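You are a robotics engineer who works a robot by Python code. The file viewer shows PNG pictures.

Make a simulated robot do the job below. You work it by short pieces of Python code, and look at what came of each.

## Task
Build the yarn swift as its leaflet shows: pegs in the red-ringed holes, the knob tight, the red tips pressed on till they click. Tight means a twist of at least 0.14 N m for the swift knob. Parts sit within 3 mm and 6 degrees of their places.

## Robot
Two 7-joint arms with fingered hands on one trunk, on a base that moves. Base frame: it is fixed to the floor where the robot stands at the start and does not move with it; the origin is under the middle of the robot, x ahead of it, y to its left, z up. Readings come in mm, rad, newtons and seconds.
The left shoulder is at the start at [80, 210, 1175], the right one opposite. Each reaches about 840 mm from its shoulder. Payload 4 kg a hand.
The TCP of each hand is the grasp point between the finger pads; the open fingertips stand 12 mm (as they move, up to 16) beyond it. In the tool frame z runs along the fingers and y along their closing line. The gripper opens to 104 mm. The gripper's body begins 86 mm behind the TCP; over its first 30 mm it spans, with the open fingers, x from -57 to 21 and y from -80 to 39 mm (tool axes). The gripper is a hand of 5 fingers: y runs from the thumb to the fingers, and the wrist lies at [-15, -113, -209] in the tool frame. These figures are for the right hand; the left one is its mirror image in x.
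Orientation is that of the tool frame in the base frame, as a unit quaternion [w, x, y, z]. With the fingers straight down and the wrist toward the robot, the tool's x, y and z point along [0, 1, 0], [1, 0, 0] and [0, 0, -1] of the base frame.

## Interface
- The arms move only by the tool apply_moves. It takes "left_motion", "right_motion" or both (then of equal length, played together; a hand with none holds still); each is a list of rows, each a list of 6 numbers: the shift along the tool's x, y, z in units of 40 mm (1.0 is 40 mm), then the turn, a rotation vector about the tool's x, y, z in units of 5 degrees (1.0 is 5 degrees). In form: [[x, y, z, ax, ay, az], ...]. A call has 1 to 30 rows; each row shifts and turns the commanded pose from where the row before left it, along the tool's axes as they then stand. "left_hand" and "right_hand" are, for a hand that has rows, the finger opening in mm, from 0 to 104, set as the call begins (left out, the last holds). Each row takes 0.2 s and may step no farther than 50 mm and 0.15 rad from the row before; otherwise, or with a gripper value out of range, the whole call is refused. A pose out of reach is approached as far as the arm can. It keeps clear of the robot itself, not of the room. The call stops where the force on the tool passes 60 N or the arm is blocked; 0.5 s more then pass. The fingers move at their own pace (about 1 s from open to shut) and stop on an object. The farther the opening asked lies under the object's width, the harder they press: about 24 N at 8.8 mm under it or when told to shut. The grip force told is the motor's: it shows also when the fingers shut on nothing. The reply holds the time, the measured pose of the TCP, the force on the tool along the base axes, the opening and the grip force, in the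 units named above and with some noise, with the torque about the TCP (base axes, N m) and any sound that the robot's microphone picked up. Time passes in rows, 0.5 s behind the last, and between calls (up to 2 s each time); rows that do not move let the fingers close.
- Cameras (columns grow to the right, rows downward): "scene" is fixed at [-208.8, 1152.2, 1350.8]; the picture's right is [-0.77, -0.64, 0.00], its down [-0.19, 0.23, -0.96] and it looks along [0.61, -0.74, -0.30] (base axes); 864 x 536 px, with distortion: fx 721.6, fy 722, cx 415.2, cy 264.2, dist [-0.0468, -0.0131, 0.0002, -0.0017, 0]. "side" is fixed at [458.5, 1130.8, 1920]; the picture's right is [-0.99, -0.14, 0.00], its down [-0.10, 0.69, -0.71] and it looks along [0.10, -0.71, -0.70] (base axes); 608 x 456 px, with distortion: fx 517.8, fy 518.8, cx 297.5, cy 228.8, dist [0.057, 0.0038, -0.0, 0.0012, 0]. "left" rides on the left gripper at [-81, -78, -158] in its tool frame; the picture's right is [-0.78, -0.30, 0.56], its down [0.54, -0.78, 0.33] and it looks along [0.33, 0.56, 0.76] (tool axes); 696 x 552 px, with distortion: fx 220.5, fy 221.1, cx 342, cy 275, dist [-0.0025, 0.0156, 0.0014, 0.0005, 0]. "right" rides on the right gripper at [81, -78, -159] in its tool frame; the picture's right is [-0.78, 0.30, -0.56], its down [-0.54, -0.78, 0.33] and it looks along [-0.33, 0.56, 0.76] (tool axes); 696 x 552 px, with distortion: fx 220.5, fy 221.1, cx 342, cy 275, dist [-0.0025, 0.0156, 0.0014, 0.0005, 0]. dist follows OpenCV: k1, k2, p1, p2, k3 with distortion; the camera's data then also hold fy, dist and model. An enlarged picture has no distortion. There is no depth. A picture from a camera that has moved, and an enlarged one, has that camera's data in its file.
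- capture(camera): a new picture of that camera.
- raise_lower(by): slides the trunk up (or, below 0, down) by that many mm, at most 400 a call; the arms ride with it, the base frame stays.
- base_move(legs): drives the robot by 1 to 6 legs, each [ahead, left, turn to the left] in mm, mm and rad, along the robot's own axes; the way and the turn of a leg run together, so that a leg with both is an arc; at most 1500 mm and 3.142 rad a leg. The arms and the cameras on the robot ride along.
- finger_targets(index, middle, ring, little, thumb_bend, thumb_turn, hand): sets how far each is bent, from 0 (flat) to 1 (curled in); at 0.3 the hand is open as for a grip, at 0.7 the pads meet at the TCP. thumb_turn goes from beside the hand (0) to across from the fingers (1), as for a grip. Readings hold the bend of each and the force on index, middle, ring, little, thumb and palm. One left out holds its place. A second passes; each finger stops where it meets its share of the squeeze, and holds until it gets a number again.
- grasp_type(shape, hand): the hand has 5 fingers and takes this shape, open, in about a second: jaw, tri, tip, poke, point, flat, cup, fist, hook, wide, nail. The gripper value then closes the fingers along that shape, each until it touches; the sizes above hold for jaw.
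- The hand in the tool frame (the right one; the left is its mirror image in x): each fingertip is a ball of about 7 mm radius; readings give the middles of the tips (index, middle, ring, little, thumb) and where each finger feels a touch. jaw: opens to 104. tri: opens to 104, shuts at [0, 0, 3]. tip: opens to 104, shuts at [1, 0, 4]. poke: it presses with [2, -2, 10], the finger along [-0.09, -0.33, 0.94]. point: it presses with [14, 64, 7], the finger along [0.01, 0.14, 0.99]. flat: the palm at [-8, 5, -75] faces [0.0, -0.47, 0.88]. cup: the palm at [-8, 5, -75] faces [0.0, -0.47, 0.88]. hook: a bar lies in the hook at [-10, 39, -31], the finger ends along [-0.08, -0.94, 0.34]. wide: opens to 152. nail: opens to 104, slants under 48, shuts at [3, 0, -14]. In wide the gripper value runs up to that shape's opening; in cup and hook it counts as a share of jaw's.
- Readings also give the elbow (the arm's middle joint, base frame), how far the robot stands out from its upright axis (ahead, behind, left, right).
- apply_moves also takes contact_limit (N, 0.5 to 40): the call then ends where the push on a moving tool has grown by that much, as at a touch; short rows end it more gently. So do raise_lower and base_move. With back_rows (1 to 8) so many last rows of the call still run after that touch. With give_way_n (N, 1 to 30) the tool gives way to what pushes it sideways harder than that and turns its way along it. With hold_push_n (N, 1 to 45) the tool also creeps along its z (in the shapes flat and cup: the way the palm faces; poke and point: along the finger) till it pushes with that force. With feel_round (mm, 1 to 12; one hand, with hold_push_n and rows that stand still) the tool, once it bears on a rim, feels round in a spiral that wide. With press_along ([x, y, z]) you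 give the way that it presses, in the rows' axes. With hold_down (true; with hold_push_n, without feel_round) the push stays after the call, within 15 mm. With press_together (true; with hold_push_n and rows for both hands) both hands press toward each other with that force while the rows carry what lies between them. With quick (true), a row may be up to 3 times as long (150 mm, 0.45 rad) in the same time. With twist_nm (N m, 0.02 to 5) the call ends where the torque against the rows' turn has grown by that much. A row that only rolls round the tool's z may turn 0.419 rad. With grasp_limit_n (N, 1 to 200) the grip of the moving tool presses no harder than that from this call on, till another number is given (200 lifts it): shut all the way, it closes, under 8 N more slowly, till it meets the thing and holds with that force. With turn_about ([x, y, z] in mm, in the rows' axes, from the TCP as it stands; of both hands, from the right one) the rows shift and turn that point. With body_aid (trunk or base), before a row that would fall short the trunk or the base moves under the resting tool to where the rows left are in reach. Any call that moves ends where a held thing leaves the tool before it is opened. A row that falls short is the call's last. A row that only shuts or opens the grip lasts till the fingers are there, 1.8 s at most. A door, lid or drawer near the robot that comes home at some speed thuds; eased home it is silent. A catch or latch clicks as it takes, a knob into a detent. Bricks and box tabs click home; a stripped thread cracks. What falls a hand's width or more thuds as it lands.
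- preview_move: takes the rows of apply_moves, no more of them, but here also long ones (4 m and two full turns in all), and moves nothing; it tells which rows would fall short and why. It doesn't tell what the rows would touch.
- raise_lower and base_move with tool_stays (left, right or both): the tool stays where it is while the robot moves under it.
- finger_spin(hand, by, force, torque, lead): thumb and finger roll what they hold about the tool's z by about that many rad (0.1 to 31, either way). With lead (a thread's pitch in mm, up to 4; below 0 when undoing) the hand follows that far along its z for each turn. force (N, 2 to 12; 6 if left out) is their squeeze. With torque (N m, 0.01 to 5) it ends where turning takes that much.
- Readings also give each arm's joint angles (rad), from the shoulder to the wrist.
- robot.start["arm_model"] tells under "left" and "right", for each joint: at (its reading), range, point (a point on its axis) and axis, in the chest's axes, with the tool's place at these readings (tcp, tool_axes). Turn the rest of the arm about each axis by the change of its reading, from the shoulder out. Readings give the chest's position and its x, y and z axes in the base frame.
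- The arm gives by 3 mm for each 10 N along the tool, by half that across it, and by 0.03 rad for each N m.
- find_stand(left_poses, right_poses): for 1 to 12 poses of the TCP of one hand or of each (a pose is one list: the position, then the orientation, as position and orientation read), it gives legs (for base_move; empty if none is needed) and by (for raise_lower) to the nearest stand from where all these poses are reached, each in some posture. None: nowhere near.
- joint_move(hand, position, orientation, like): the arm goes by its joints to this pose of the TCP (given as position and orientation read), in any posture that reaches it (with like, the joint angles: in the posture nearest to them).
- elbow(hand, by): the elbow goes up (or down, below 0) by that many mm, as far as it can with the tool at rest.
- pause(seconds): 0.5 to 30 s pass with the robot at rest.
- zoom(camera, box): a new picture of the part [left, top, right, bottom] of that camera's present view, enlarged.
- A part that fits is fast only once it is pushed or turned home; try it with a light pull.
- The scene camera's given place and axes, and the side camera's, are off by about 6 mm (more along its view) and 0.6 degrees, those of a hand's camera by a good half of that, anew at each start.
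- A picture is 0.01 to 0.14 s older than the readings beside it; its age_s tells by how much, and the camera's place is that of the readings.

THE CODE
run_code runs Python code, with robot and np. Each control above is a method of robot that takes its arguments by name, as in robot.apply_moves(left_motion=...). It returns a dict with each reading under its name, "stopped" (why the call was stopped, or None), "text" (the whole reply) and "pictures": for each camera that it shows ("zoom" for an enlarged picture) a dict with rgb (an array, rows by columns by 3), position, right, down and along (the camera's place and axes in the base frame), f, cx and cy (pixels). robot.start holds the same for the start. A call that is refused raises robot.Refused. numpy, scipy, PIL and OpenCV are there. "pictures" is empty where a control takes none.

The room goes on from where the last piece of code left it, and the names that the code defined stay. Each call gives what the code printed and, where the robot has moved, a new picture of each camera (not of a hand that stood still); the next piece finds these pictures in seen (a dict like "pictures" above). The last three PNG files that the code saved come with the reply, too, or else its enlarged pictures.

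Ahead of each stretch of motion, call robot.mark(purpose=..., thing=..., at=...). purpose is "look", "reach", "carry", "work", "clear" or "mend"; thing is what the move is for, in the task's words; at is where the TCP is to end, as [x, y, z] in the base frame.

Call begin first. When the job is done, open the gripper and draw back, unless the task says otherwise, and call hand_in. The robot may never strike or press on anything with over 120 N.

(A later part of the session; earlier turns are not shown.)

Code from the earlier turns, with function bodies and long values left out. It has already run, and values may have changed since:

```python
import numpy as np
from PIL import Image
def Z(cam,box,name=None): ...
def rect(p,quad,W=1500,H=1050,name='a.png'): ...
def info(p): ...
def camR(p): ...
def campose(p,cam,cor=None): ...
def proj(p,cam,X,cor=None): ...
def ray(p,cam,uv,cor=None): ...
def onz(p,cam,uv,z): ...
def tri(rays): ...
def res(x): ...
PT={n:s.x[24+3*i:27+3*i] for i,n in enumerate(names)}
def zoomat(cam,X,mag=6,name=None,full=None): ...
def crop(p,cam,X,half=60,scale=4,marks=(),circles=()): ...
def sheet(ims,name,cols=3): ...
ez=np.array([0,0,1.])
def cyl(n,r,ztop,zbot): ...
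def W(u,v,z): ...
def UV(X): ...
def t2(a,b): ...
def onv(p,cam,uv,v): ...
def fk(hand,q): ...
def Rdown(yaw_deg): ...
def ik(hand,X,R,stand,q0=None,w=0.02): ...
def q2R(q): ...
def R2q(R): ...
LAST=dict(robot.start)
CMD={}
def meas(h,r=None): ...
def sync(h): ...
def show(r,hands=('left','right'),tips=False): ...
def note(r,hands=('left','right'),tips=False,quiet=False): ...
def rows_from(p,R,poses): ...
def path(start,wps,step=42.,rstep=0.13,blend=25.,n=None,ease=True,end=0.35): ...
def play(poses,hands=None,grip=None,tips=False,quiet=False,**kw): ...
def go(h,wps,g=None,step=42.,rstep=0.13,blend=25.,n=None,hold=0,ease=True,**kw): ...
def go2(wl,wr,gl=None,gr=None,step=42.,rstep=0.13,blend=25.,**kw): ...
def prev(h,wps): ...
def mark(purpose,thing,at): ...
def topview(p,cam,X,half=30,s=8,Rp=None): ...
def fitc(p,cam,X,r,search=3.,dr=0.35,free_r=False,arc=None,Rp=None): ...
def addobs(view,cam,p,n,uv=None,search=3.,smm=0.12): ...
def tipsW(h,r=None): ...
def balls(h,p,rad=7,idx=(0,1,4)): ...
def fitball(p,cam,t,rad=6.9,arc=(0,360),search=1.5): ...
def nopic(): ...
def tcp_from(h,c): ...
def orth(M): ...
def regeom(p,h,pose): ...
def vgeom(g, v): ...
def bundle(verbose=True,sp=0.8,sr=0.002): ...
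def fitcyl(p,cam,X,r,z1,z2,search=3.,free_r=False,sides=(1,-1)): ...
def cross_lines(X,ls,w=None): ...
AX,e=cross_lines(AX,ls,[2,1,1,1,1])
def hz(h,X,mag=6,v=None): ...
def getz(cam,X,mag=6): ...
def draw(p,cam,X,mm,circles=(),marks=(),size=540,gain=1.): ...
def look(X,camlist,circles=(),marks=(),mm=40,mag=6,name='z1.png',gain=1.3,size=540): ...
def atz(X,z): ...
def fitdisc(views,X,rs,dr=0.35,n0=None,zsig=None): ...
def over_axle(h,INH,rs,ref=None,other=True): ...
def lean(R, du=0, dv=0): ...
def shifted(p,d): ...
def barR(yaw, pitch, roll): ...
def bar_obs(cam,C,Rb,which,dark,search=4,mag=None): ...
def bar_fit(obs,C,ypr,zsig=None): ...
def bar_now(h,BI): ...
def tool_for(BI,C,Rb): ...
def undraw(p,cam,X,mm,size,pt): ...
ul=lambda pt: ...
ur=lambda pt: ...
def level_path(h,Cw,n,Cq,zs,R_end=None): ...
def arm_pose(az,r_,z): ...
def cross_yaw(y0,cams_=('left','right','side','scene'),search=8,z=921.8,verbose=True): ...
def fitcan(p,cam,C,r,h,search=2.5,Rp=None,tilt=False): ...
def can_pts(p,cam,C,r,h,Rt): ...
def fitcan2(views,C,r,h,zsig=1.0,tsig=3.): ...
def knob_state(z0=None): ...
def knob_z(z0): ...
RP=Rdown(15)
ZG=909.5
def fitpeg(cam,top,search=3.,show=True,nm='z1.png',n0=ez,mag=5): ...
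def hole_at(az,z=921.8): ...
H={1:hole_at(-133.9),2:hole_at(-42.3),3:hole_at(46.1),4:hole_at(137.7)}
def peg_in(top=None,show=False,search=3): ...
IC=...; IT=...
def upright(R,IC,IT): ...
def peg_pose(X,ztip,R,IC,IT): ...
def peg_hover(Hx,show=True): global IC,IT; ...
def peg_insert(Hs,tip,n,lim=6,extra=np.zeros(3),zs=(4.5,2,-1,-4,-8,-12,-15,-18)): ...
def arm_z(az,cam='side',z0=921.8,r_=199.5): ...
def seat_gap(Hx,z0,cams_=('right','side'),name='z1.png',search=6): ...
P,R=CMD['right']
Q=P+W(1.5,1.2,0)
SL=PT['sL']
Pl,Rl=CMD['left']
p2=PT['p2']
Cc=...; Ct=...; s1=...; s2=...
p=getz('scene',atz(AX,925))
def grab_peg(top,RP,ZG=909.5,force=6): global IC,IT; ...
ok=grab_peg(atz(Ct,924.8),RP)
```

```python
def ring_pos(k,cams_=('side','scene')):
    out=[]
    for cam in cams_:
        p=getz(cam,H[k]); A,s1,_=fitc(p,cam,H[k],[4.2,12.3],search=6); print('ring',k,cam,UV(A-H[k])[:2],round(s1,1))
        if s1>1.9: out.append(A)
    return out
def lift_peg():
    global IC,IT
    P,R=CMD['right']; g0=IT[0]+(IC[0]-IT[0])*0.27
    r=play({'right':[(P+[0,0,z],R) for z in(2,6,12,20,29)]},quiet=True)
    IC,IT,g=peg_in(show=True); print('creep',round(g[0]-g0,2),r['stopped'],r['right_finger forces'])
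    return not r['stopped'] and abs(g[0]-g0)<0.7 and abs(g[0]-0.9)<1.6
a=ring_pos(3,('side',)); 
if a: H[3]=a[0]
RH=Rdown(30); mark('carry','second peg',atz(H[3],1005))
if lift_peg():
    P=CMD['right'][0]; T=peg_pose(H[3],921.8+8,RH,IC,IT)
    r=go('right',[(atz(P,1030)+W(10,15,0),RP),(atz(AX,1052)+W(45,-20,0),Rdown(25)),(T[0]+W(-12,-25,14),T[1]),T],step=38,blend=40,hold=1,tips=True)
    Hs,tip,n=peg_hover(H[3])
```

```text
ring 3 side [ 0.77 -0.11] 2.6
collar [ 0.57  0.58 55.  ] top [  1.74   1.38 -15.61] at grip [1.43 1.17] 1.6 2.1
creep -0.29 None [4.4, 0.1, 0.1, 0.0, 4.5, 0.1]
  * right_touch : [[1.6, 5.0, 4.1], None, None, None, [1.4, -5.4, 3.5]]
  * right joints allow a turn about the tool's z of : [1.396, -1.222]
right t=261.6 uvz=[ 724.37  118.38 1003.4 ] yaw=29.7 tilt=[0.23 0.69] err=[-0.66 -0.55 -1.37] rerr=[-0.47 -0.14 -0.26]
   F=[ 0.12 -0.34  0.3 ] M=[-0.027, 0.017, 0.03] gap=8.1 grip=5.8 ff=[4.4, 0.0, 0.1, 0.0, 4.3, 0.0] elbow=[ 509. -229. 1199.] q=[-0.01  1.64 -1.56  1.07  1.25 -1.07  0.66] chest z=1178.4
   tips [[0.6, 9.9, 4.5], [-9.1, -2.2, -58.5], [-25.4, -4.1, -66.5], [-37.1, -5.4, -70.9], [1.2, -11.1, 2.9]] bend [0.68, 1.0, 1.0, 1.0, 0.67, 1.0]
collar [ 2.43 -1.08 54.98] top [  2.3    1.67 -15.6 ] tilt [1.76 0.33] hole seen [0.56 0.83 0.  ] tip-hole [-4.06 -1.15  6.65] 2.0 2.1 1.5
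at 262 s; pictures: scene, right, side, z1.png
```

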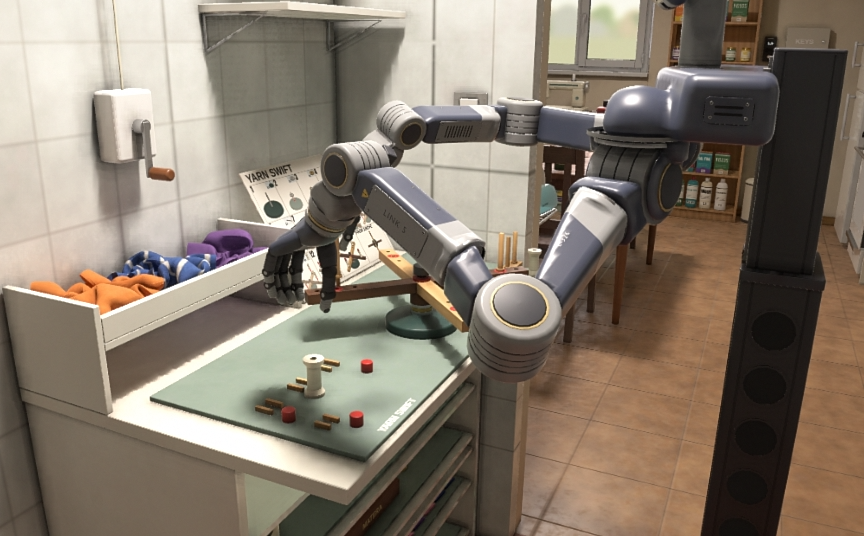

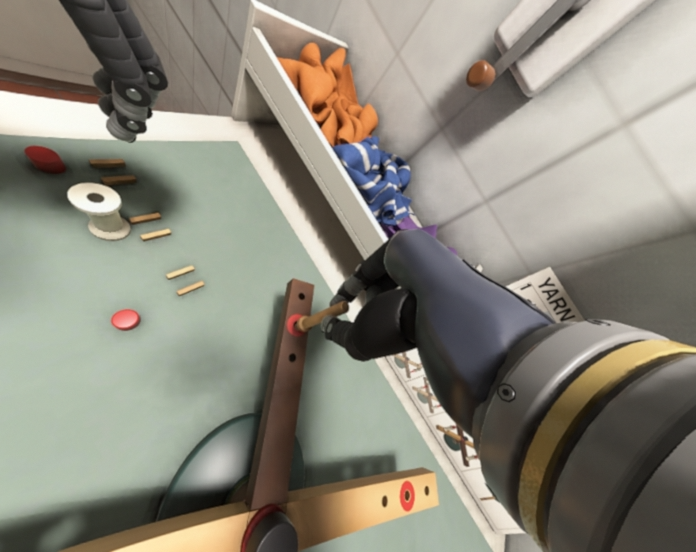

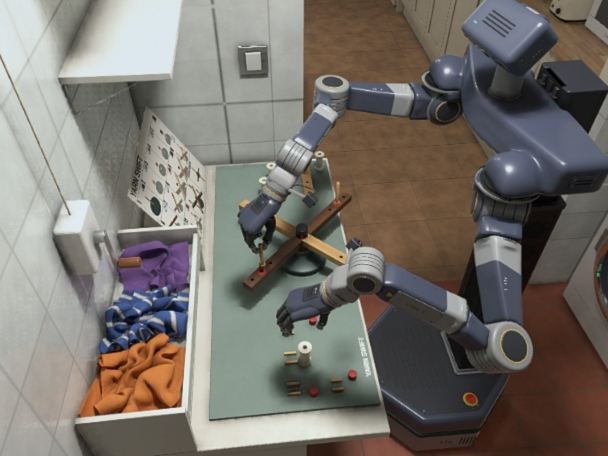

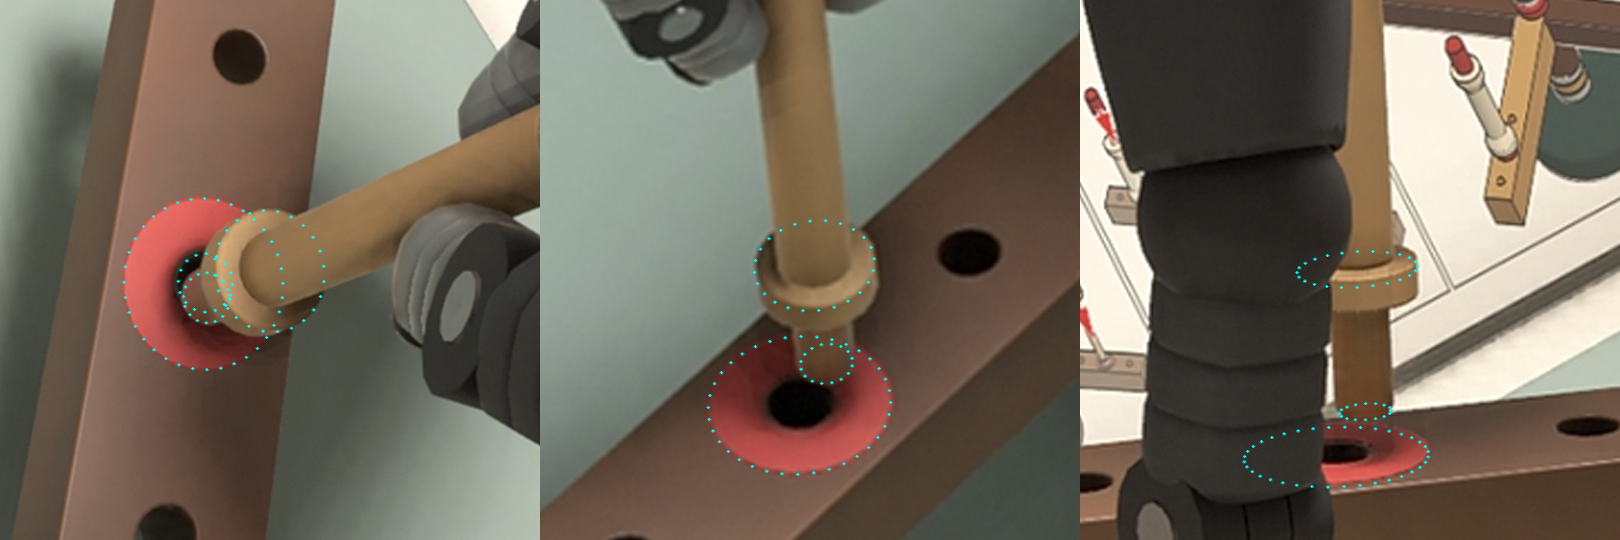

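```python
r=peg_insert(Hs,tip,n,lim=3,zs=(5.5,3.5,1.5,-1,-4,-8,-12,-15,-17.5))
P,R=meas('right'); print('collar top at',UV(P+R@IC))
seat_gap(H[3],920.5,('right','side'))
```

```text
* right_touch : [[1.3, 4.5, 4.3], None, None, None, [2.2, -5.1, 3.8]]
  * right joints allow a turn about the tool's z of : [1.396, -1.222]
right t=263.7 uvz=[727.09 118.54 978.2 ] yaw=29.7 tilt=[1.56 1.12] err=[ 0.96 -0.56 -1.08] rerr=[ 0.1   0.43 -0.  ]
   F=[-0.19 -0.78  1.2 ] M=[0.029, -0.007, 0.03] gap=7.8 grip=5.7 ff=[4.8, 0.0, 0.1, 0.0, 4.4, 0.1] elbow=[ 509. -234. 1188.] q=[ 0.01  1.59 -1.58  1.11  1.18 -1.01  0.7 ] chest z=1178.4
   tips [[0.6, 9.9, 4.5], [-9.1, -2.2, -58.5], [-25.4, -4.1, -66.5], [-37.1, -5.4, -70.9], [0.1, -9.9, 2.9]] bend [0.68, 1.0, 1.0, 1.0, 0.67, 1.0]
collar top at [726.44 121.18 923.23]
right ring [1.24 1.53] 1.7 collar top above ring 3.89 lateral -0.33 1.9
side ring [0.05 0.28] 1.2 collar top above ring 4.9 lateral -0.26 1.5
at 264 s; pictures: scene, right, side, z1.png
```

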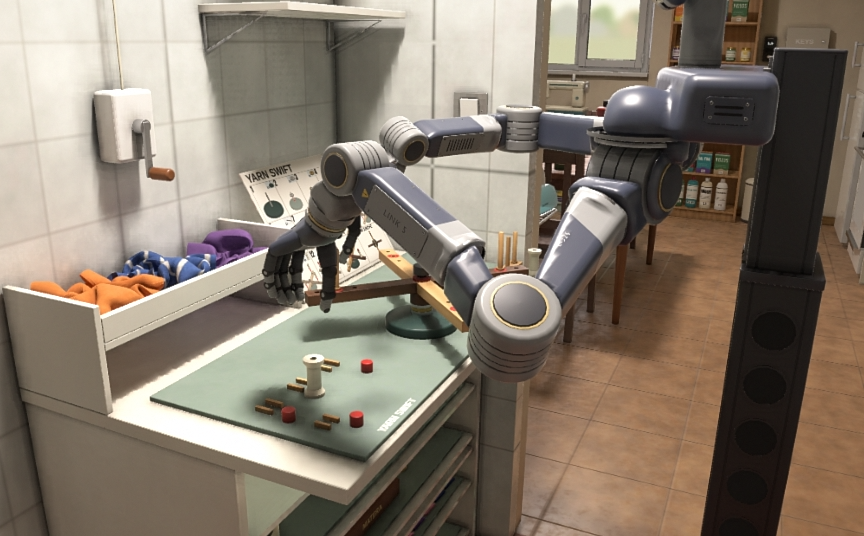

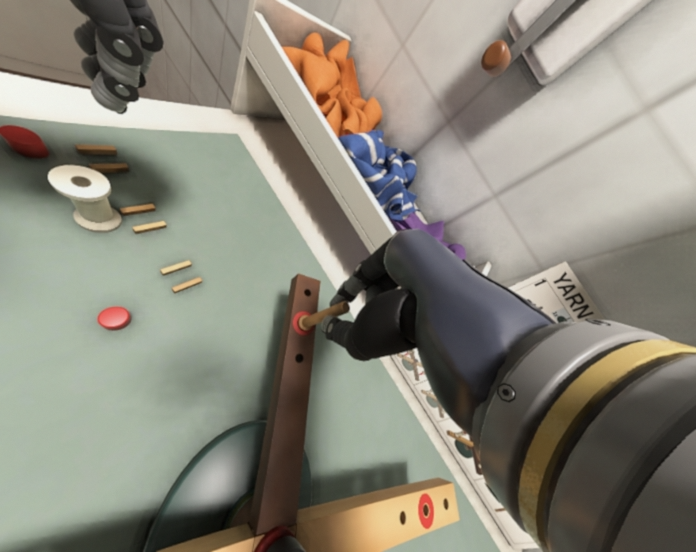

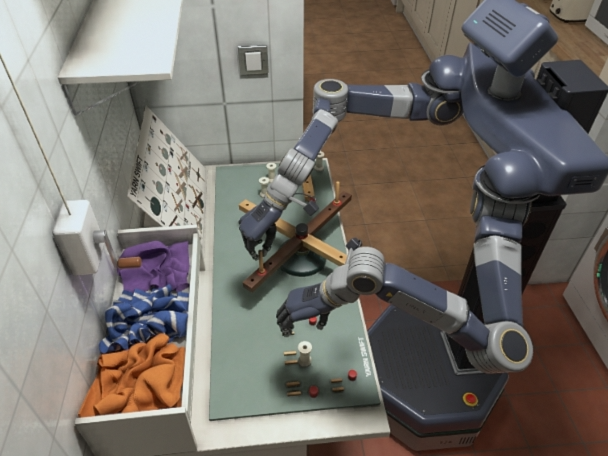

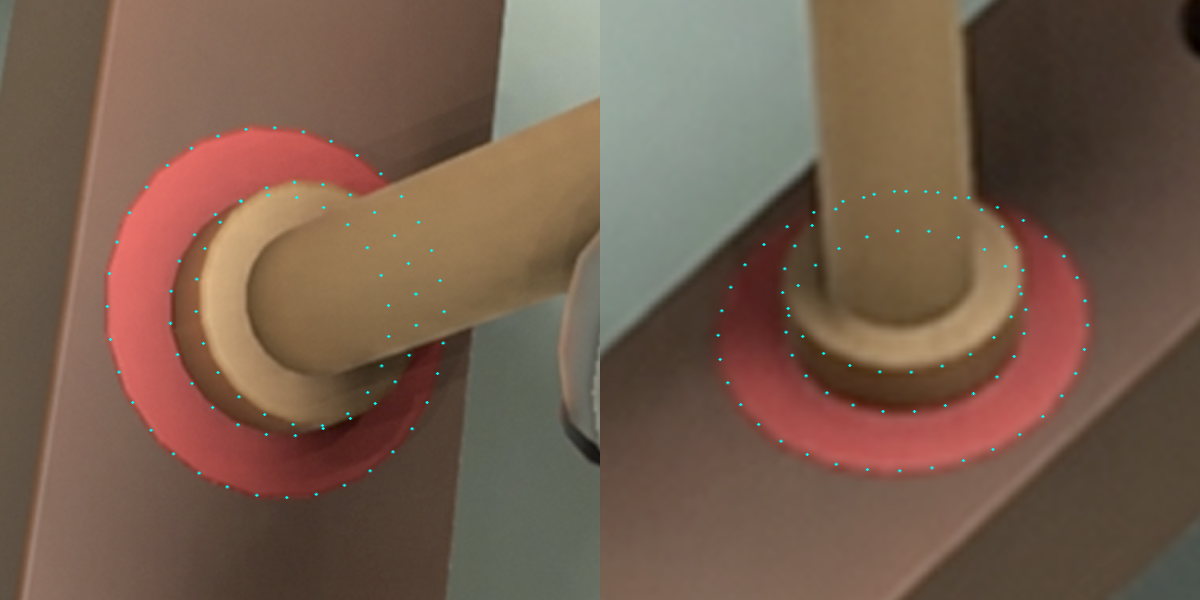

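```python
def leave_peg():
    sync('right'); P,R=CMD['right']; mark('clear','peg',atz(P,1030))
    play({'right':[(P+[0,0,1.5],R)]},grip={'right':26},quiet=True); return P,R
P,R=leave_peg()
p3=PT['p3']; mark('reach','third peg',atz(p3,ZG))
r=go('right',[(atz(P,1032),R),(atz(AX,1040)+W(30,-130,0),Rdown(22)),(atz(p3,995)+W(5,30,0),RP),(atz(p3,940),RP)],step=42,blend=22,hold=1)
Cc,Ct,s1,s2,p=fitpeg('right',atz(p3,924.8),show=False); print(UV(Cc-p3),UV(Ct-p3),s1,s2)
ok=grab_peg(atz(Ct,924.8),RP); print(ok)
```

```text
* right joints allow a turn about the tool's z of : [2.618, -3.142]
right t=268.6 uvz=[ 560.89 -357.61  938.2 ] yaw=15.6 tilt=[0.56 0.25] err=[ 1.13 -0.27 -1.8 ] rerr=[ 0.25 -0.56  0.59]
   F=[-0.71  0.48  0.  ] M=[0.01, -0.002, 0.0] gap=26.1 grip=0.1 ff=[0.1, 0.0, 0.0, 0.0, 0.0, 0.0] elbow=[ 167. -503. 1129.] q=[ 1.63  1.41 -1.57  1.92  1.41 -0.96  0.02] chest z=1176.7
[  0.56  -0.91 -70.78] [ 0.73 -0.89 -0.18] 1.7226176233369825 1.4086811276426063
collar [ 0.95 -0.31 55.2 ] top [  0.74   0.16 -15.4 ] at grip [0.8  0.04] 1.7 2.0
  * left_mean force : [0.18, -0.12, -0.07]
  * right_mean force : [0.12, 0.04, 0.29]
  * right_touch : [[1.4, 3.8, 4.2], None, None, None, [0.4, -5.4, 2.4]]
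  * right joints allow a turn about the tool's z of : [2.618, -3.142]
right t=271.0 uvz=[ 560.5  -357.52  909.5 ] yaw=14.6 tilt=[-0.    0.16] err=[-0.7   1.45  0.  ] rerr=[ 0.16  0.   -0.44]
   F=[ 0.85  0.1  -0.5 ] M=[0.01, -0.002, -0.01] gap=6.4 grip=6.3 ff=[5.9, 0.1, 0.0, 0.0, 5.8, 0.0] elbow=[ 169. -500. 1114.] q=[ 1.63  1.35 -1.64  1.9   1.32 -0.93  0.03] chest z=1176.7
   tips [[1.2, 7.9, 4.1], [-9.5, -2.7, -52.1], [-24.9, -6.9, -59.9], [-34.5, -8.7, -65.1], [-0.2, -12.3, 3.5]] bend [0.68, 0.96, 0.98, 0.99, 0.67, 1.0]
collar [ 0.76 -0.56 55.3 ] top [  0.29  -0.92 -15.3 ] at grip [ 0.41 -0.82] 1.7 2.1
off the pinch line -0.09
True
at 271 s; pictures: scene, right, side, z1.png
```

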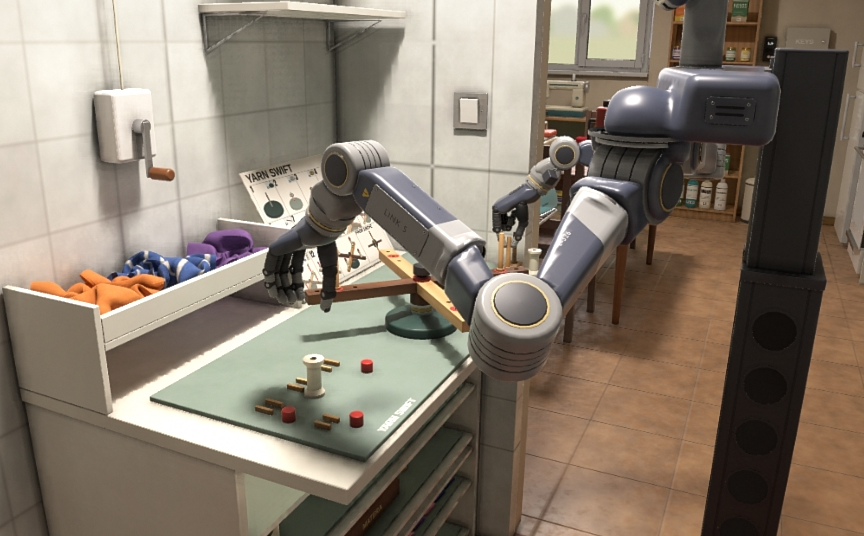

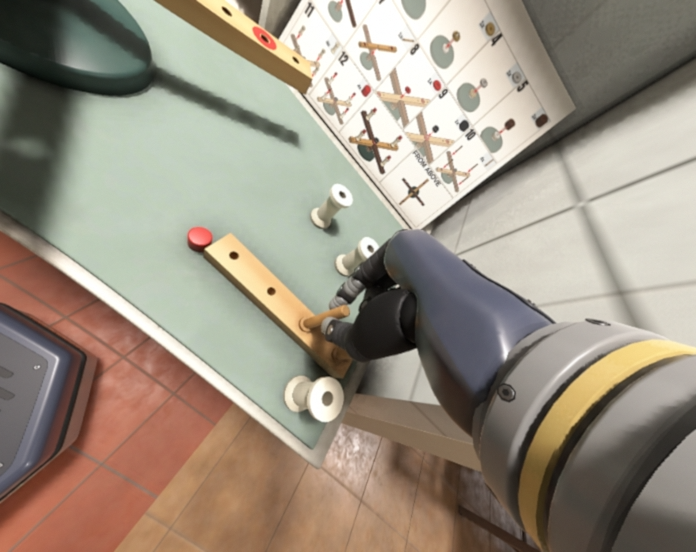

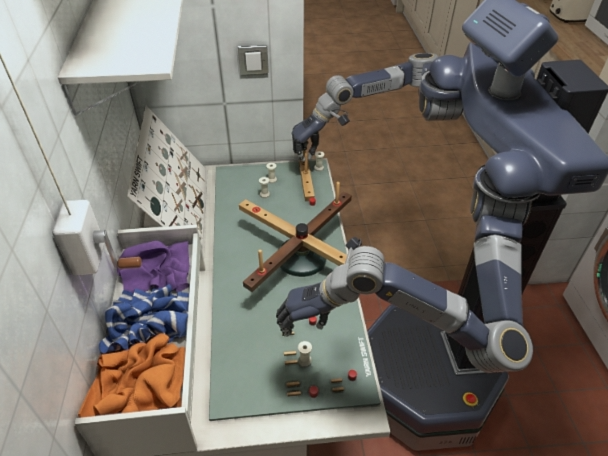

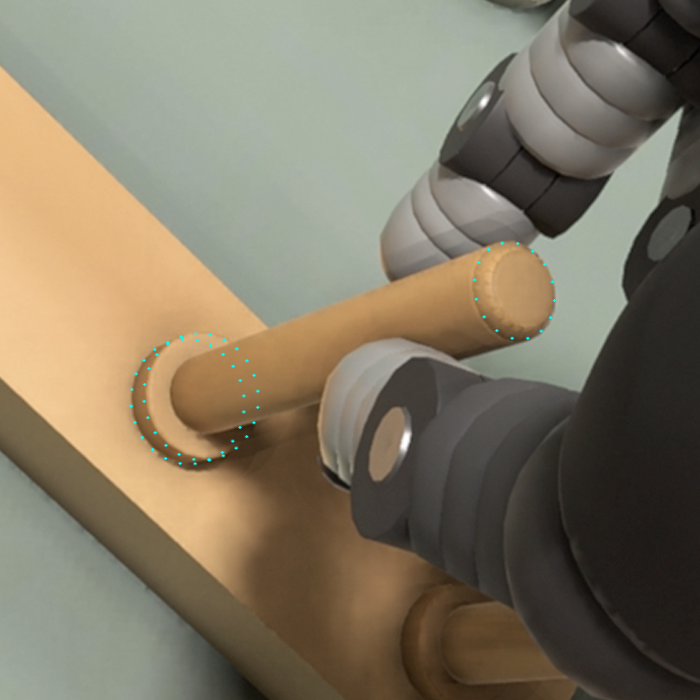

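```python
a=ring_pos(2,('side','right'))
if a:
    d=UV(a[0]-AX); az=np.degrees(np.arctan2(d[1],d[0])); H[2]=hole_at(az); H[4]=hole_at(az+180); print(az)
RH=Rdown(55); mark('carry','third peg',atz(H[4],1005))
if lift_peg():
    P=CMD['right'][0]; T=peg_pose(H[4],921.8+8,RH,IC,IT)
    r=go('right',[(atz(P,1025)+W(5,20,0),RP),(W(568,-60,1050),Rdown(42)),(T[0]+W(12,-28,14),T[1]),T],step=38,blend=40,hold=1,tips=True)
    Hs,tip,n=peg_hover(H[4])
```

```text
ring 2 side [-3.05 -3.69] 2.7
ring 2 right [-1.95 -2.75] 3.5
-43.96103463579609
collar [ 0.65 -0.76 55.3 ] top [  0.28  -0.77 -15.3 ] at grip [ 0.38 -0.77] 1.6 2.0
creep -0.04 None [5.8, 0.0, 0.0, 0.1, 5.8, 0.0]
  * right_touch : [[1.2, 3.6, 3.3], None, None, None, [0.7, -4.9, 3.6]]
  * right joints allow a turn about the tool's z of : [2.094, -2.793]
right t=277.6 uvz=[ 497.34  116.98 1004.1 ] yaw=54.6 tilt=[ 0.26 -0.25] err=[ 4.66 -0.02 -1.  ] rerr=[-0.06 -0.02 -0.42]
   F=[-0.14 -0.17 -0.9 ] M=[0.007, -0.012, 0.01] gap=5.8 grip=6.2 ff=[5.9, 0.0, 0.0, 0.1, 5.9, 0.0] elbow=[ 496. -280. 1233.] q=[ 0.16  1.75 -1.57  1.86  1.25 -1.07  0.88] chest z=1179.6
   tips [[0.0, 9.0, 5.0], [-8.8, -2.2, -58.7], [-25.1, -2.9, -65.9], [-37.1, -5.6, -71.0], [0.2, -10.5, 3.1]] bend [0.68, 1.0, 1.0, 1.0, 0.67, 1.0]
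collar [ 0.94 -1.59 55.3 ] top [  0.59   0.54 -15.3 ] tilt [0.97 1.49] hole seen [1.35 0.3  0.  ] tip-hole [ 2.27 -1.41  7.01] 1.9 2.2 1.9
at 278 s; pictures: scene, right, side, z1.png
```

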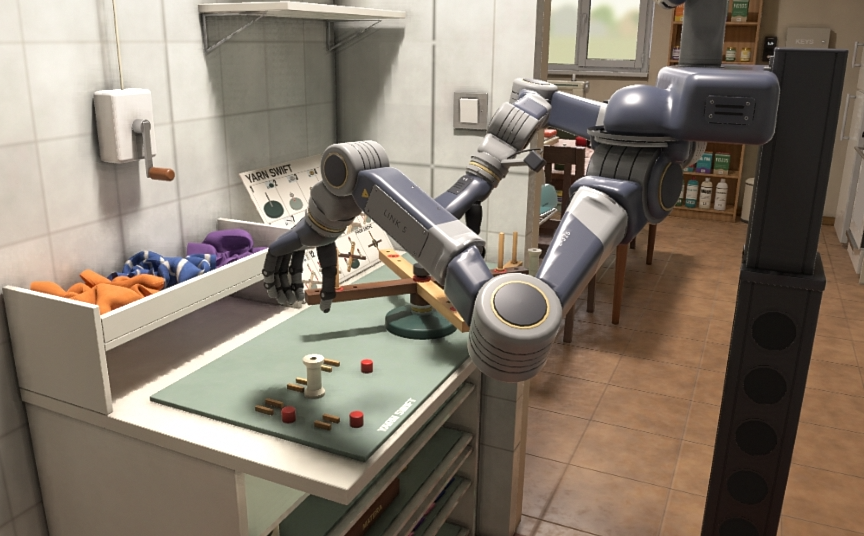

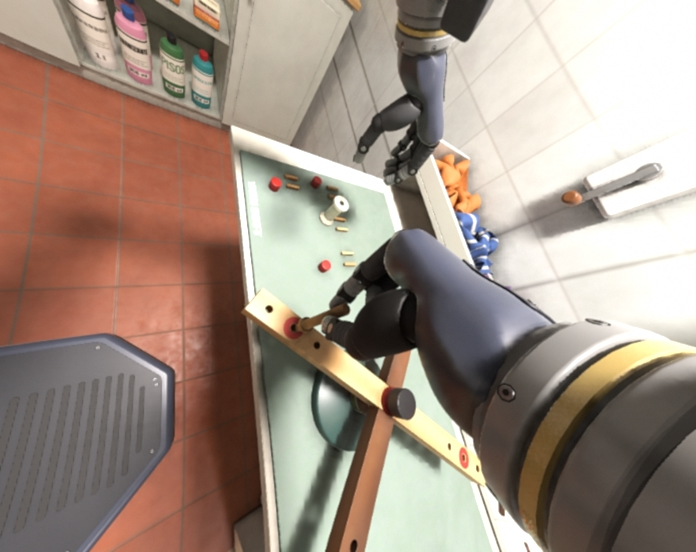

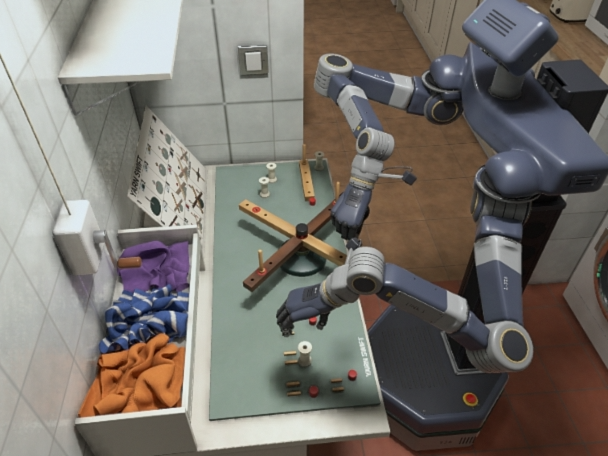

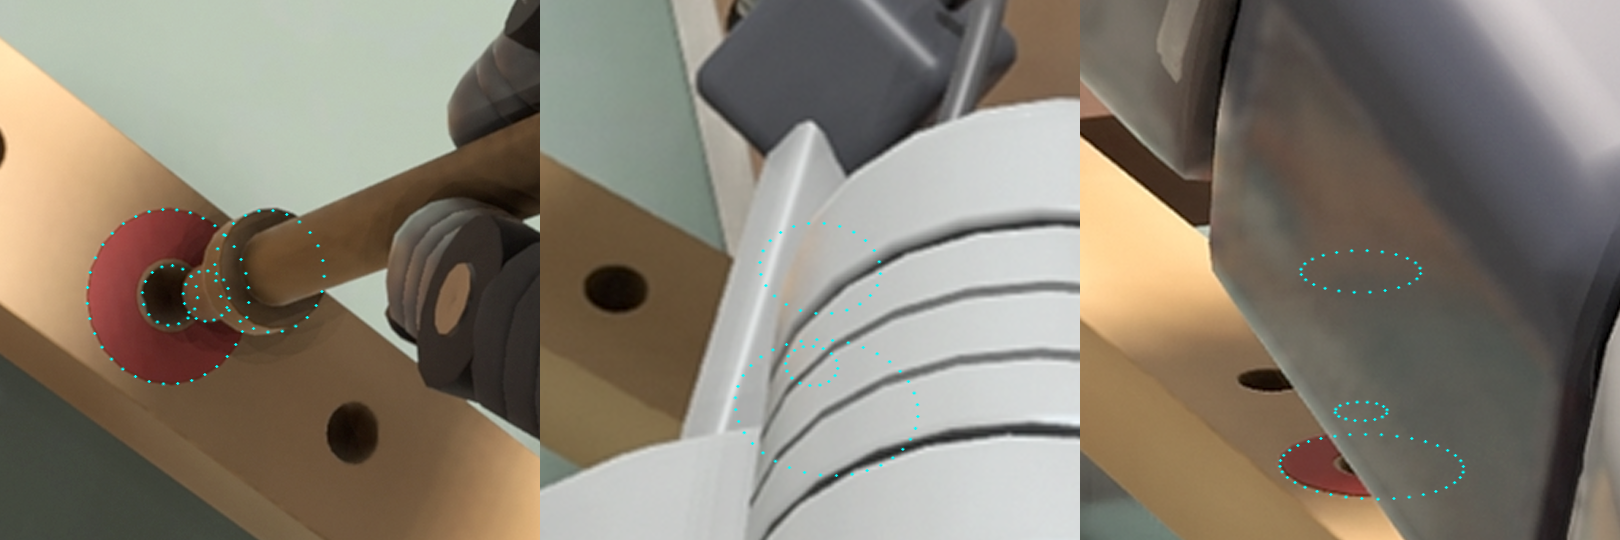

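```python
r=peg_insert(Hs,tip,n,lim=3,zs=(5.5,3.5,1.5,-1,-4,-8,-12,-15,-17.5))
P,R=meas('right'); print('collar top at',UV(P+R@IC))
seat_gap(H[4],920.5,('right','left'))
```

```text
* right_touch : [[0.9, 3.5, 4.7], None, None, None, [0.9, -4.7, 3.3]]
  * right joints allow a turn about the tool's z of : [2.443, -3.316]
right t=279.8 uvz=[494.98 117.45 978.5 ] yaw=54.5 tilt=[0.93 1.21] err=[ 1.19  1.02 -1.12] rerr=[-0.03  0.3  -0.1 ]
   F=[-0.22 -0.46  0.3 ] M=[-0.007, 0.012, -0.02] gap=5.8 grip=6.2 ff=[6.0, 0.0, 0.0, 0.0, 6.0, 0.0] elbow=[ 496. -284. 1218.] q=[ 0.17  1.68 -1.63  1.9   1.13 -1.03  0.94] chest z=1179.6
   tips [[0.0, 9.0, 5.0], [-8.8, -2.2, -58.7], [-25.1, -2.9, -65.9], [-37.1, -5.6, -71.0], [0.2, -10.5, 3.1]] bend [0.68, 1.0, 1.0, 1.0, 0.67, 1.0]
collar top at [494.2  117.87 923.18]
right ring [1.01 1.21] 2.1 collar top above ring 6.46 lateral 0.1 1.7
left ring [4.25 0.47] 0.2 collar top above ring 8.67 lateral -0.6 0.2
at 280 s; pictures: scene, right, side, z1.png
```

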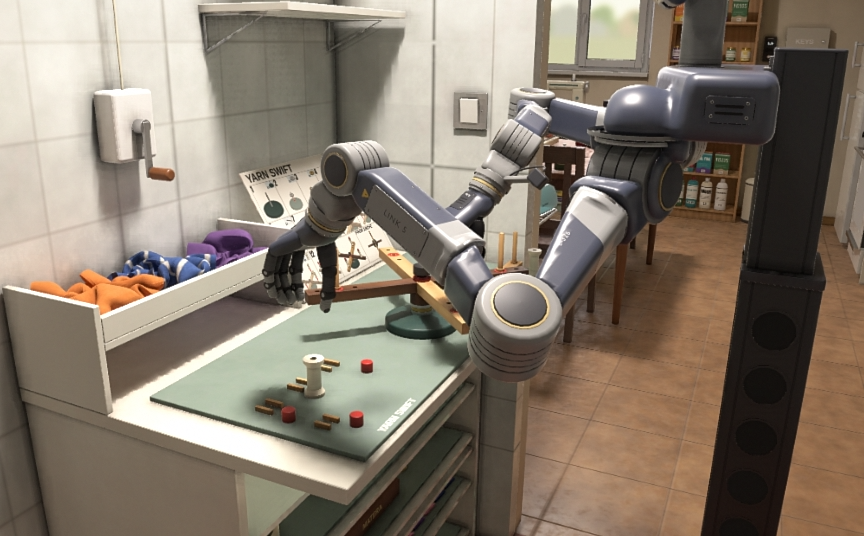

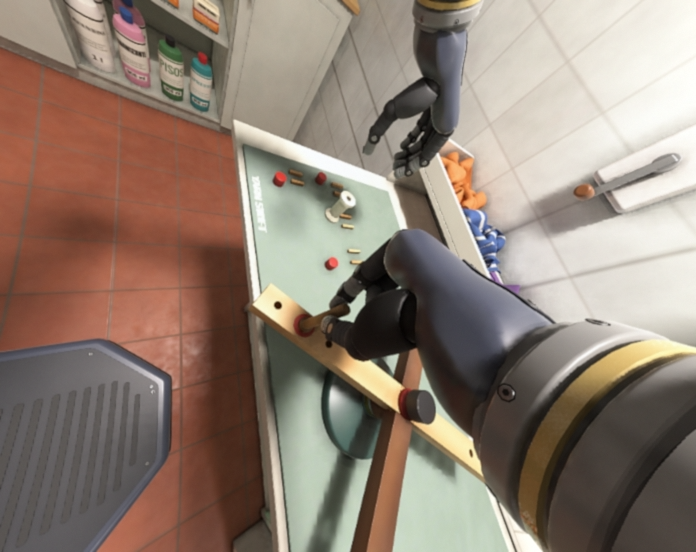

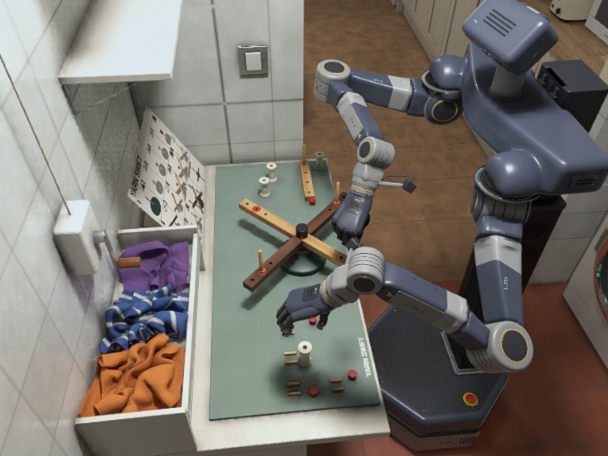

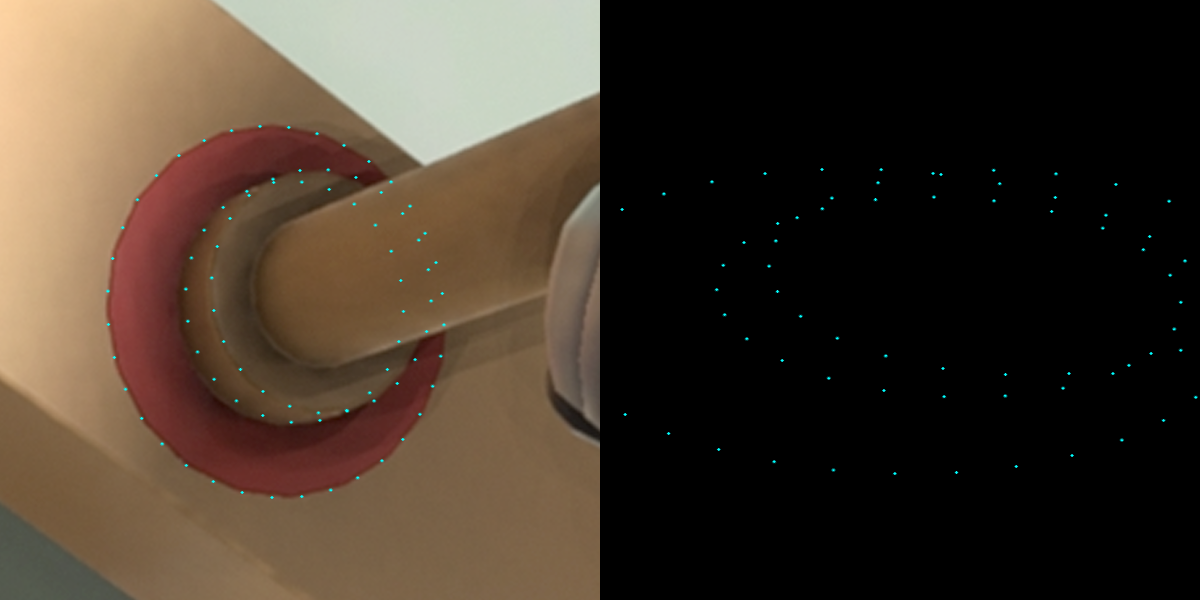

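```python
P,R=leave_peg()
p4=PT['p4']; RP=Rdown(8); mark('reach','fourth peg',atz(p4,ZG))
r=go('right',[(atz(P,1035),R),(W(575,-130,1045),Rdown(28)),(atz(p4,995)+W(0,35,0),RP),(atz(p4,942)+W(0,2,0),RP)],step=42,blend=24,hold=1)
Cc,Ct,s1,s2,p=fitpeg('right',atz(p4,924.8),show=False); print(UV(Cc-p4),UV(Ct-p4),s1,s2)
seat_gap(H[4],921.8,('scene',),name='z2.png')
ok=grab_peg(atz(Ct,924.8),RP); print(ok)
```

```text
* right joints allow a turn about the tool's z of : [2.793, -2.967]
right t=284.8 uvz=[ 557.76 -404.1   942.6 ] yaw=8.3 tilt=[ 0.07 -0.25] err=[-1.89  1.25  0.6 ] rerr=[-0.25 -0.07  0.27]
   F=[ 0.12  0.49 -0.5 ] M=[-0.036, 0.019, 0.01] gap=26.5 grip=0.0 ff=[0.1, 0.0, 0.0, 0.1, 0.0, 0.0] elbow=[ 155. -502. 1117.] q=[ 1.68  1.38 -1.51  1.86  1.38 -1.04  0.02] chest z=1176.5
[  1.82   1.34 -70.76] [ 1.72  1.25 -0.16] 1.7267219783221313 1.6149230687650395
scene ring [ 0.17 -0.79] 1.1 collar top above ring 4.21 lateral 0.09 0.9
collar [ 1.22 -2.21 56.09] top [  1.11  -1.9  -14.51] at grip [ 1.14 -1.98] 1.8 2.1
  * left_mean force : [0.07, -0.17, 0.2]
  * right_mean force : [0.1, 0.08, 0.09]
  * right_touch : [[0.4, 3.1, 3.7], None, None, None, [-0.3, -6.1, 3.0]]
  * right joints allow a turn about the tool's z of : [2.793, -2.967]
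right t=286.9 uvz=[ 563.55 -408.6   909.9 ] yaw=7.7 tilt=[ 0.16 -0.01] err=[ 1.56 -1.68  0.4 ] rerr=[-0.01 -0.16 -0.3 ]
   F=[ 0.24 -0.27 -0.2 ] M=[0.007, 0.029, -0.01] gap=5.4 grip=6.0 ff=[4.1, 0.1, 0.0, 0.1, 4.1, 0.0] elbow=[ 156. -497. 1102.] q=[ 1.68  1.31 -1.59  1.82  1.32 -0.96 -0.  ] chest z=1176.4
   tips [[1.0, 7.9, 3.4], [-7.0, -3.0, -50.0], [-25.5, -6.8, -58.3], [-36.3, -7.8, -64.7], [-0.1, -10.7, 2.9]] bend [0.69, 0.95, 0.97, 0.98, 0.67, 1.0]
collar [ 1.63 -1.57 55.7 ] top [  0.37  -0.8  -14.9 ] at grip [ 0.69 -1.  ] 1.7 2.3
off the pinch line 0.24
True
at 287 s; pictures: scene, right, side, z2.png, z1.png
```

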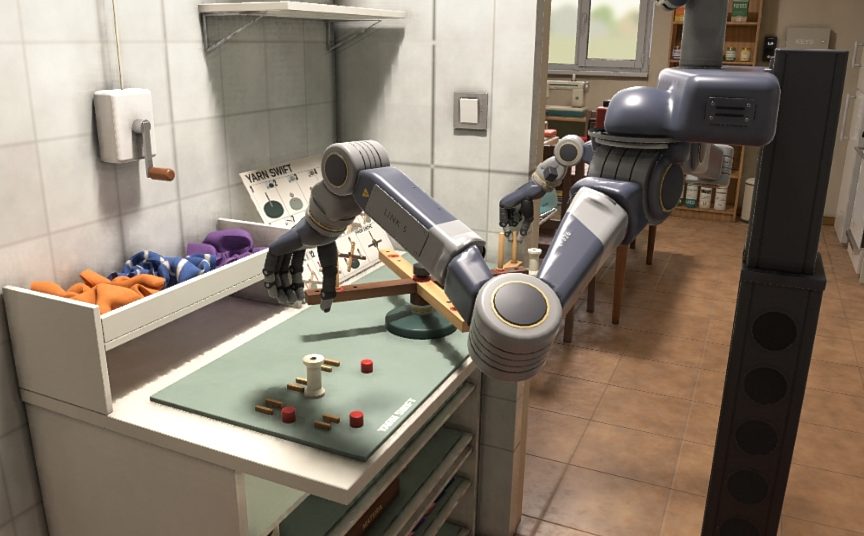

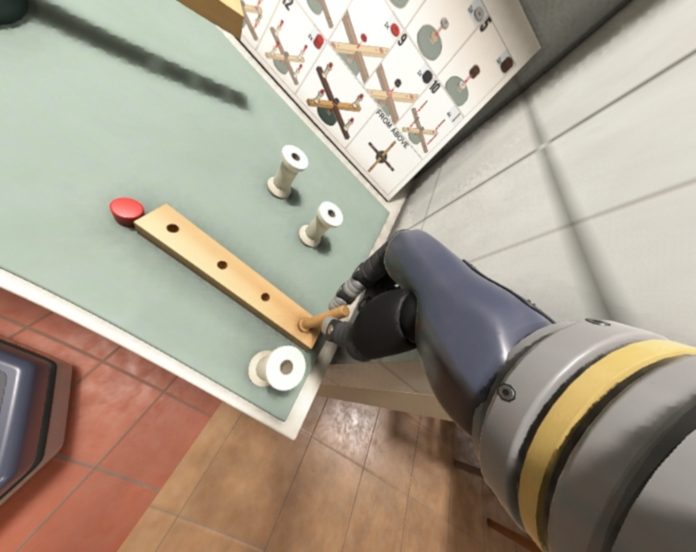

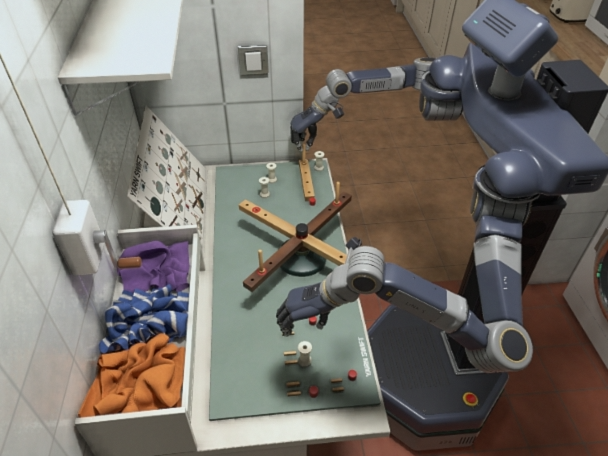

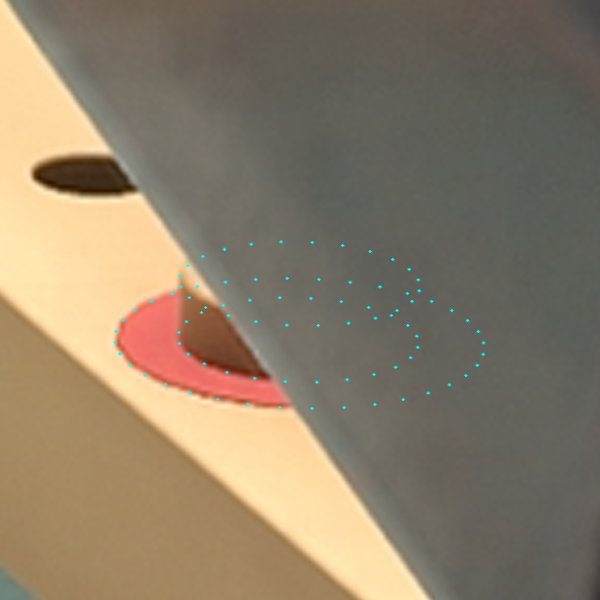

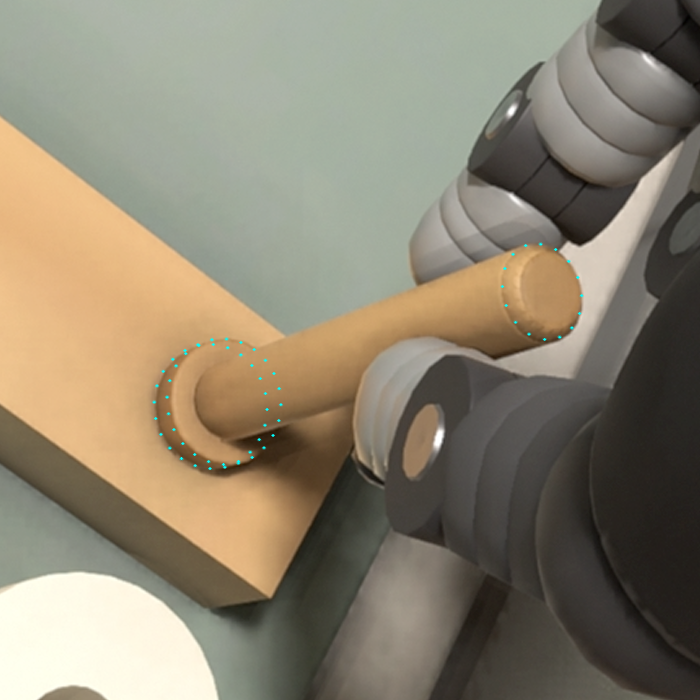

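```python
import inspect
print({k:UV(v).round(1) for k,v in H.items()})
print(ring_pos(2,('side',)))
print({k:UV(v).round(1) for k,v in H.items()})
print(IC,IT)
```

```text
{1: array([ 496.3, -116.3,  921.8]), 2: array([ 728.9, -111.9,  921.8]), 3: array([725.3, 120.8, 921.8]), 4: array([491.9, 116.6, 921.8])}
ring 2 side [0.49 0.05] 2.7
[array([735.1 ,  64.62, 921.8 ])]
{1: array([ 496.3, -116.3,  921.8]), 2: array([ 728.9, -111.9,  921.8]), 3: array([725.3, 120.8, 921.8]), 4: array([491.9, 116.6, 921.8])}
[ 1.63 -1.57 55.7 ] [  0.37  -0.8  -14.9 ]
at 287 s; pictures: 644_zoom.png
```

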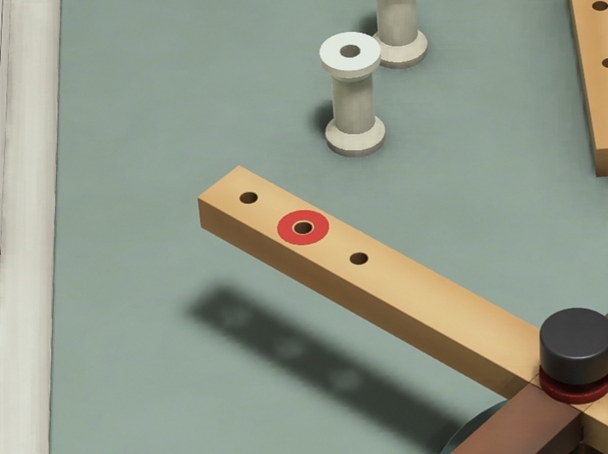

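```python
RT2=Rdown(20)
T=peg_pose(H[2],921.8+8,RT2,IC,IT)
mark('carry','peg',T[0])
ok=lift_peg(); print('ok',ok)
if ok:
    P,R=CMD['right']
    T=peg_pose(H[2],921.8+8,RT2,IC,IT)
    print(UV(P),UV(T[0]))
    go('right',[(atz(P,1025)+W(8,25,0),RP),(T[0]+W(-8,-14,28),T[1]),T],step=38,blend=40,hold=1,tips=True)
    Hs,tip,n=peg_hover(H[2])
```

```text
collar [ 1.34 -1.04 55.7 ] top [  0.23  -0.49 -14.9 ] at grip [ 0.52 -0.63] 1.7 2.0
creep -0.19 None [5.4, 0.0, 0.0, 0.0, 5.4, 0.0]
ok True
[ 562.   -406.92  938.5 ] [ 729.64 -112.17 1005.52]
  * right_touch : [[1.5, 4.4, 4.3], None, None, None, [1.3, -5.8, 2.2]]
  * right joints allow a turn about the tool's z of : [2.269, -1.745]
right t=292.2 uvz=[ 731.45 -115.3  1008.  ] yaw=19.5 tilt=[ 0.75 -0.37] err=[ 1.82 -3.12  2.48] rerr=[ 0.33 -0.02 -0.46]
   F=[0.7  0.34 0.2 ] M=[0.014, 0.017, 0.02] gap=6.5 grip=5.6 ff=[5.6, 0.1, 0.0, 0.1, 5.7, 0.1] elbow=[ 440. -403. 1196.] q=[ 0.62  1.63 -1.49  1.46  1.28 -1.09  0.57] chest z=1177.6
   tips [[1.0, 7.9, 3.4], [-7.4, -1.2, -58.7], [-25.2, -3.9, -65.3], [-36.5, -5.9, -71.2], [1.0, -9.8, 2.3]] bend [0.69, 1.0, 1.0, 1.0, 0.67, 1.0]
collar [ 1.54 -2.22 55.67] top [  0.39   0.13 -14.9 ] tilt [1.36 0.13] hole seen [1.46 0.99 0.  ] tip-hole [-1.26 -4.03 10.5 ] 1.6 2.2 2.6
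at 292 s; pictures: scene, right, side, z1.png
```

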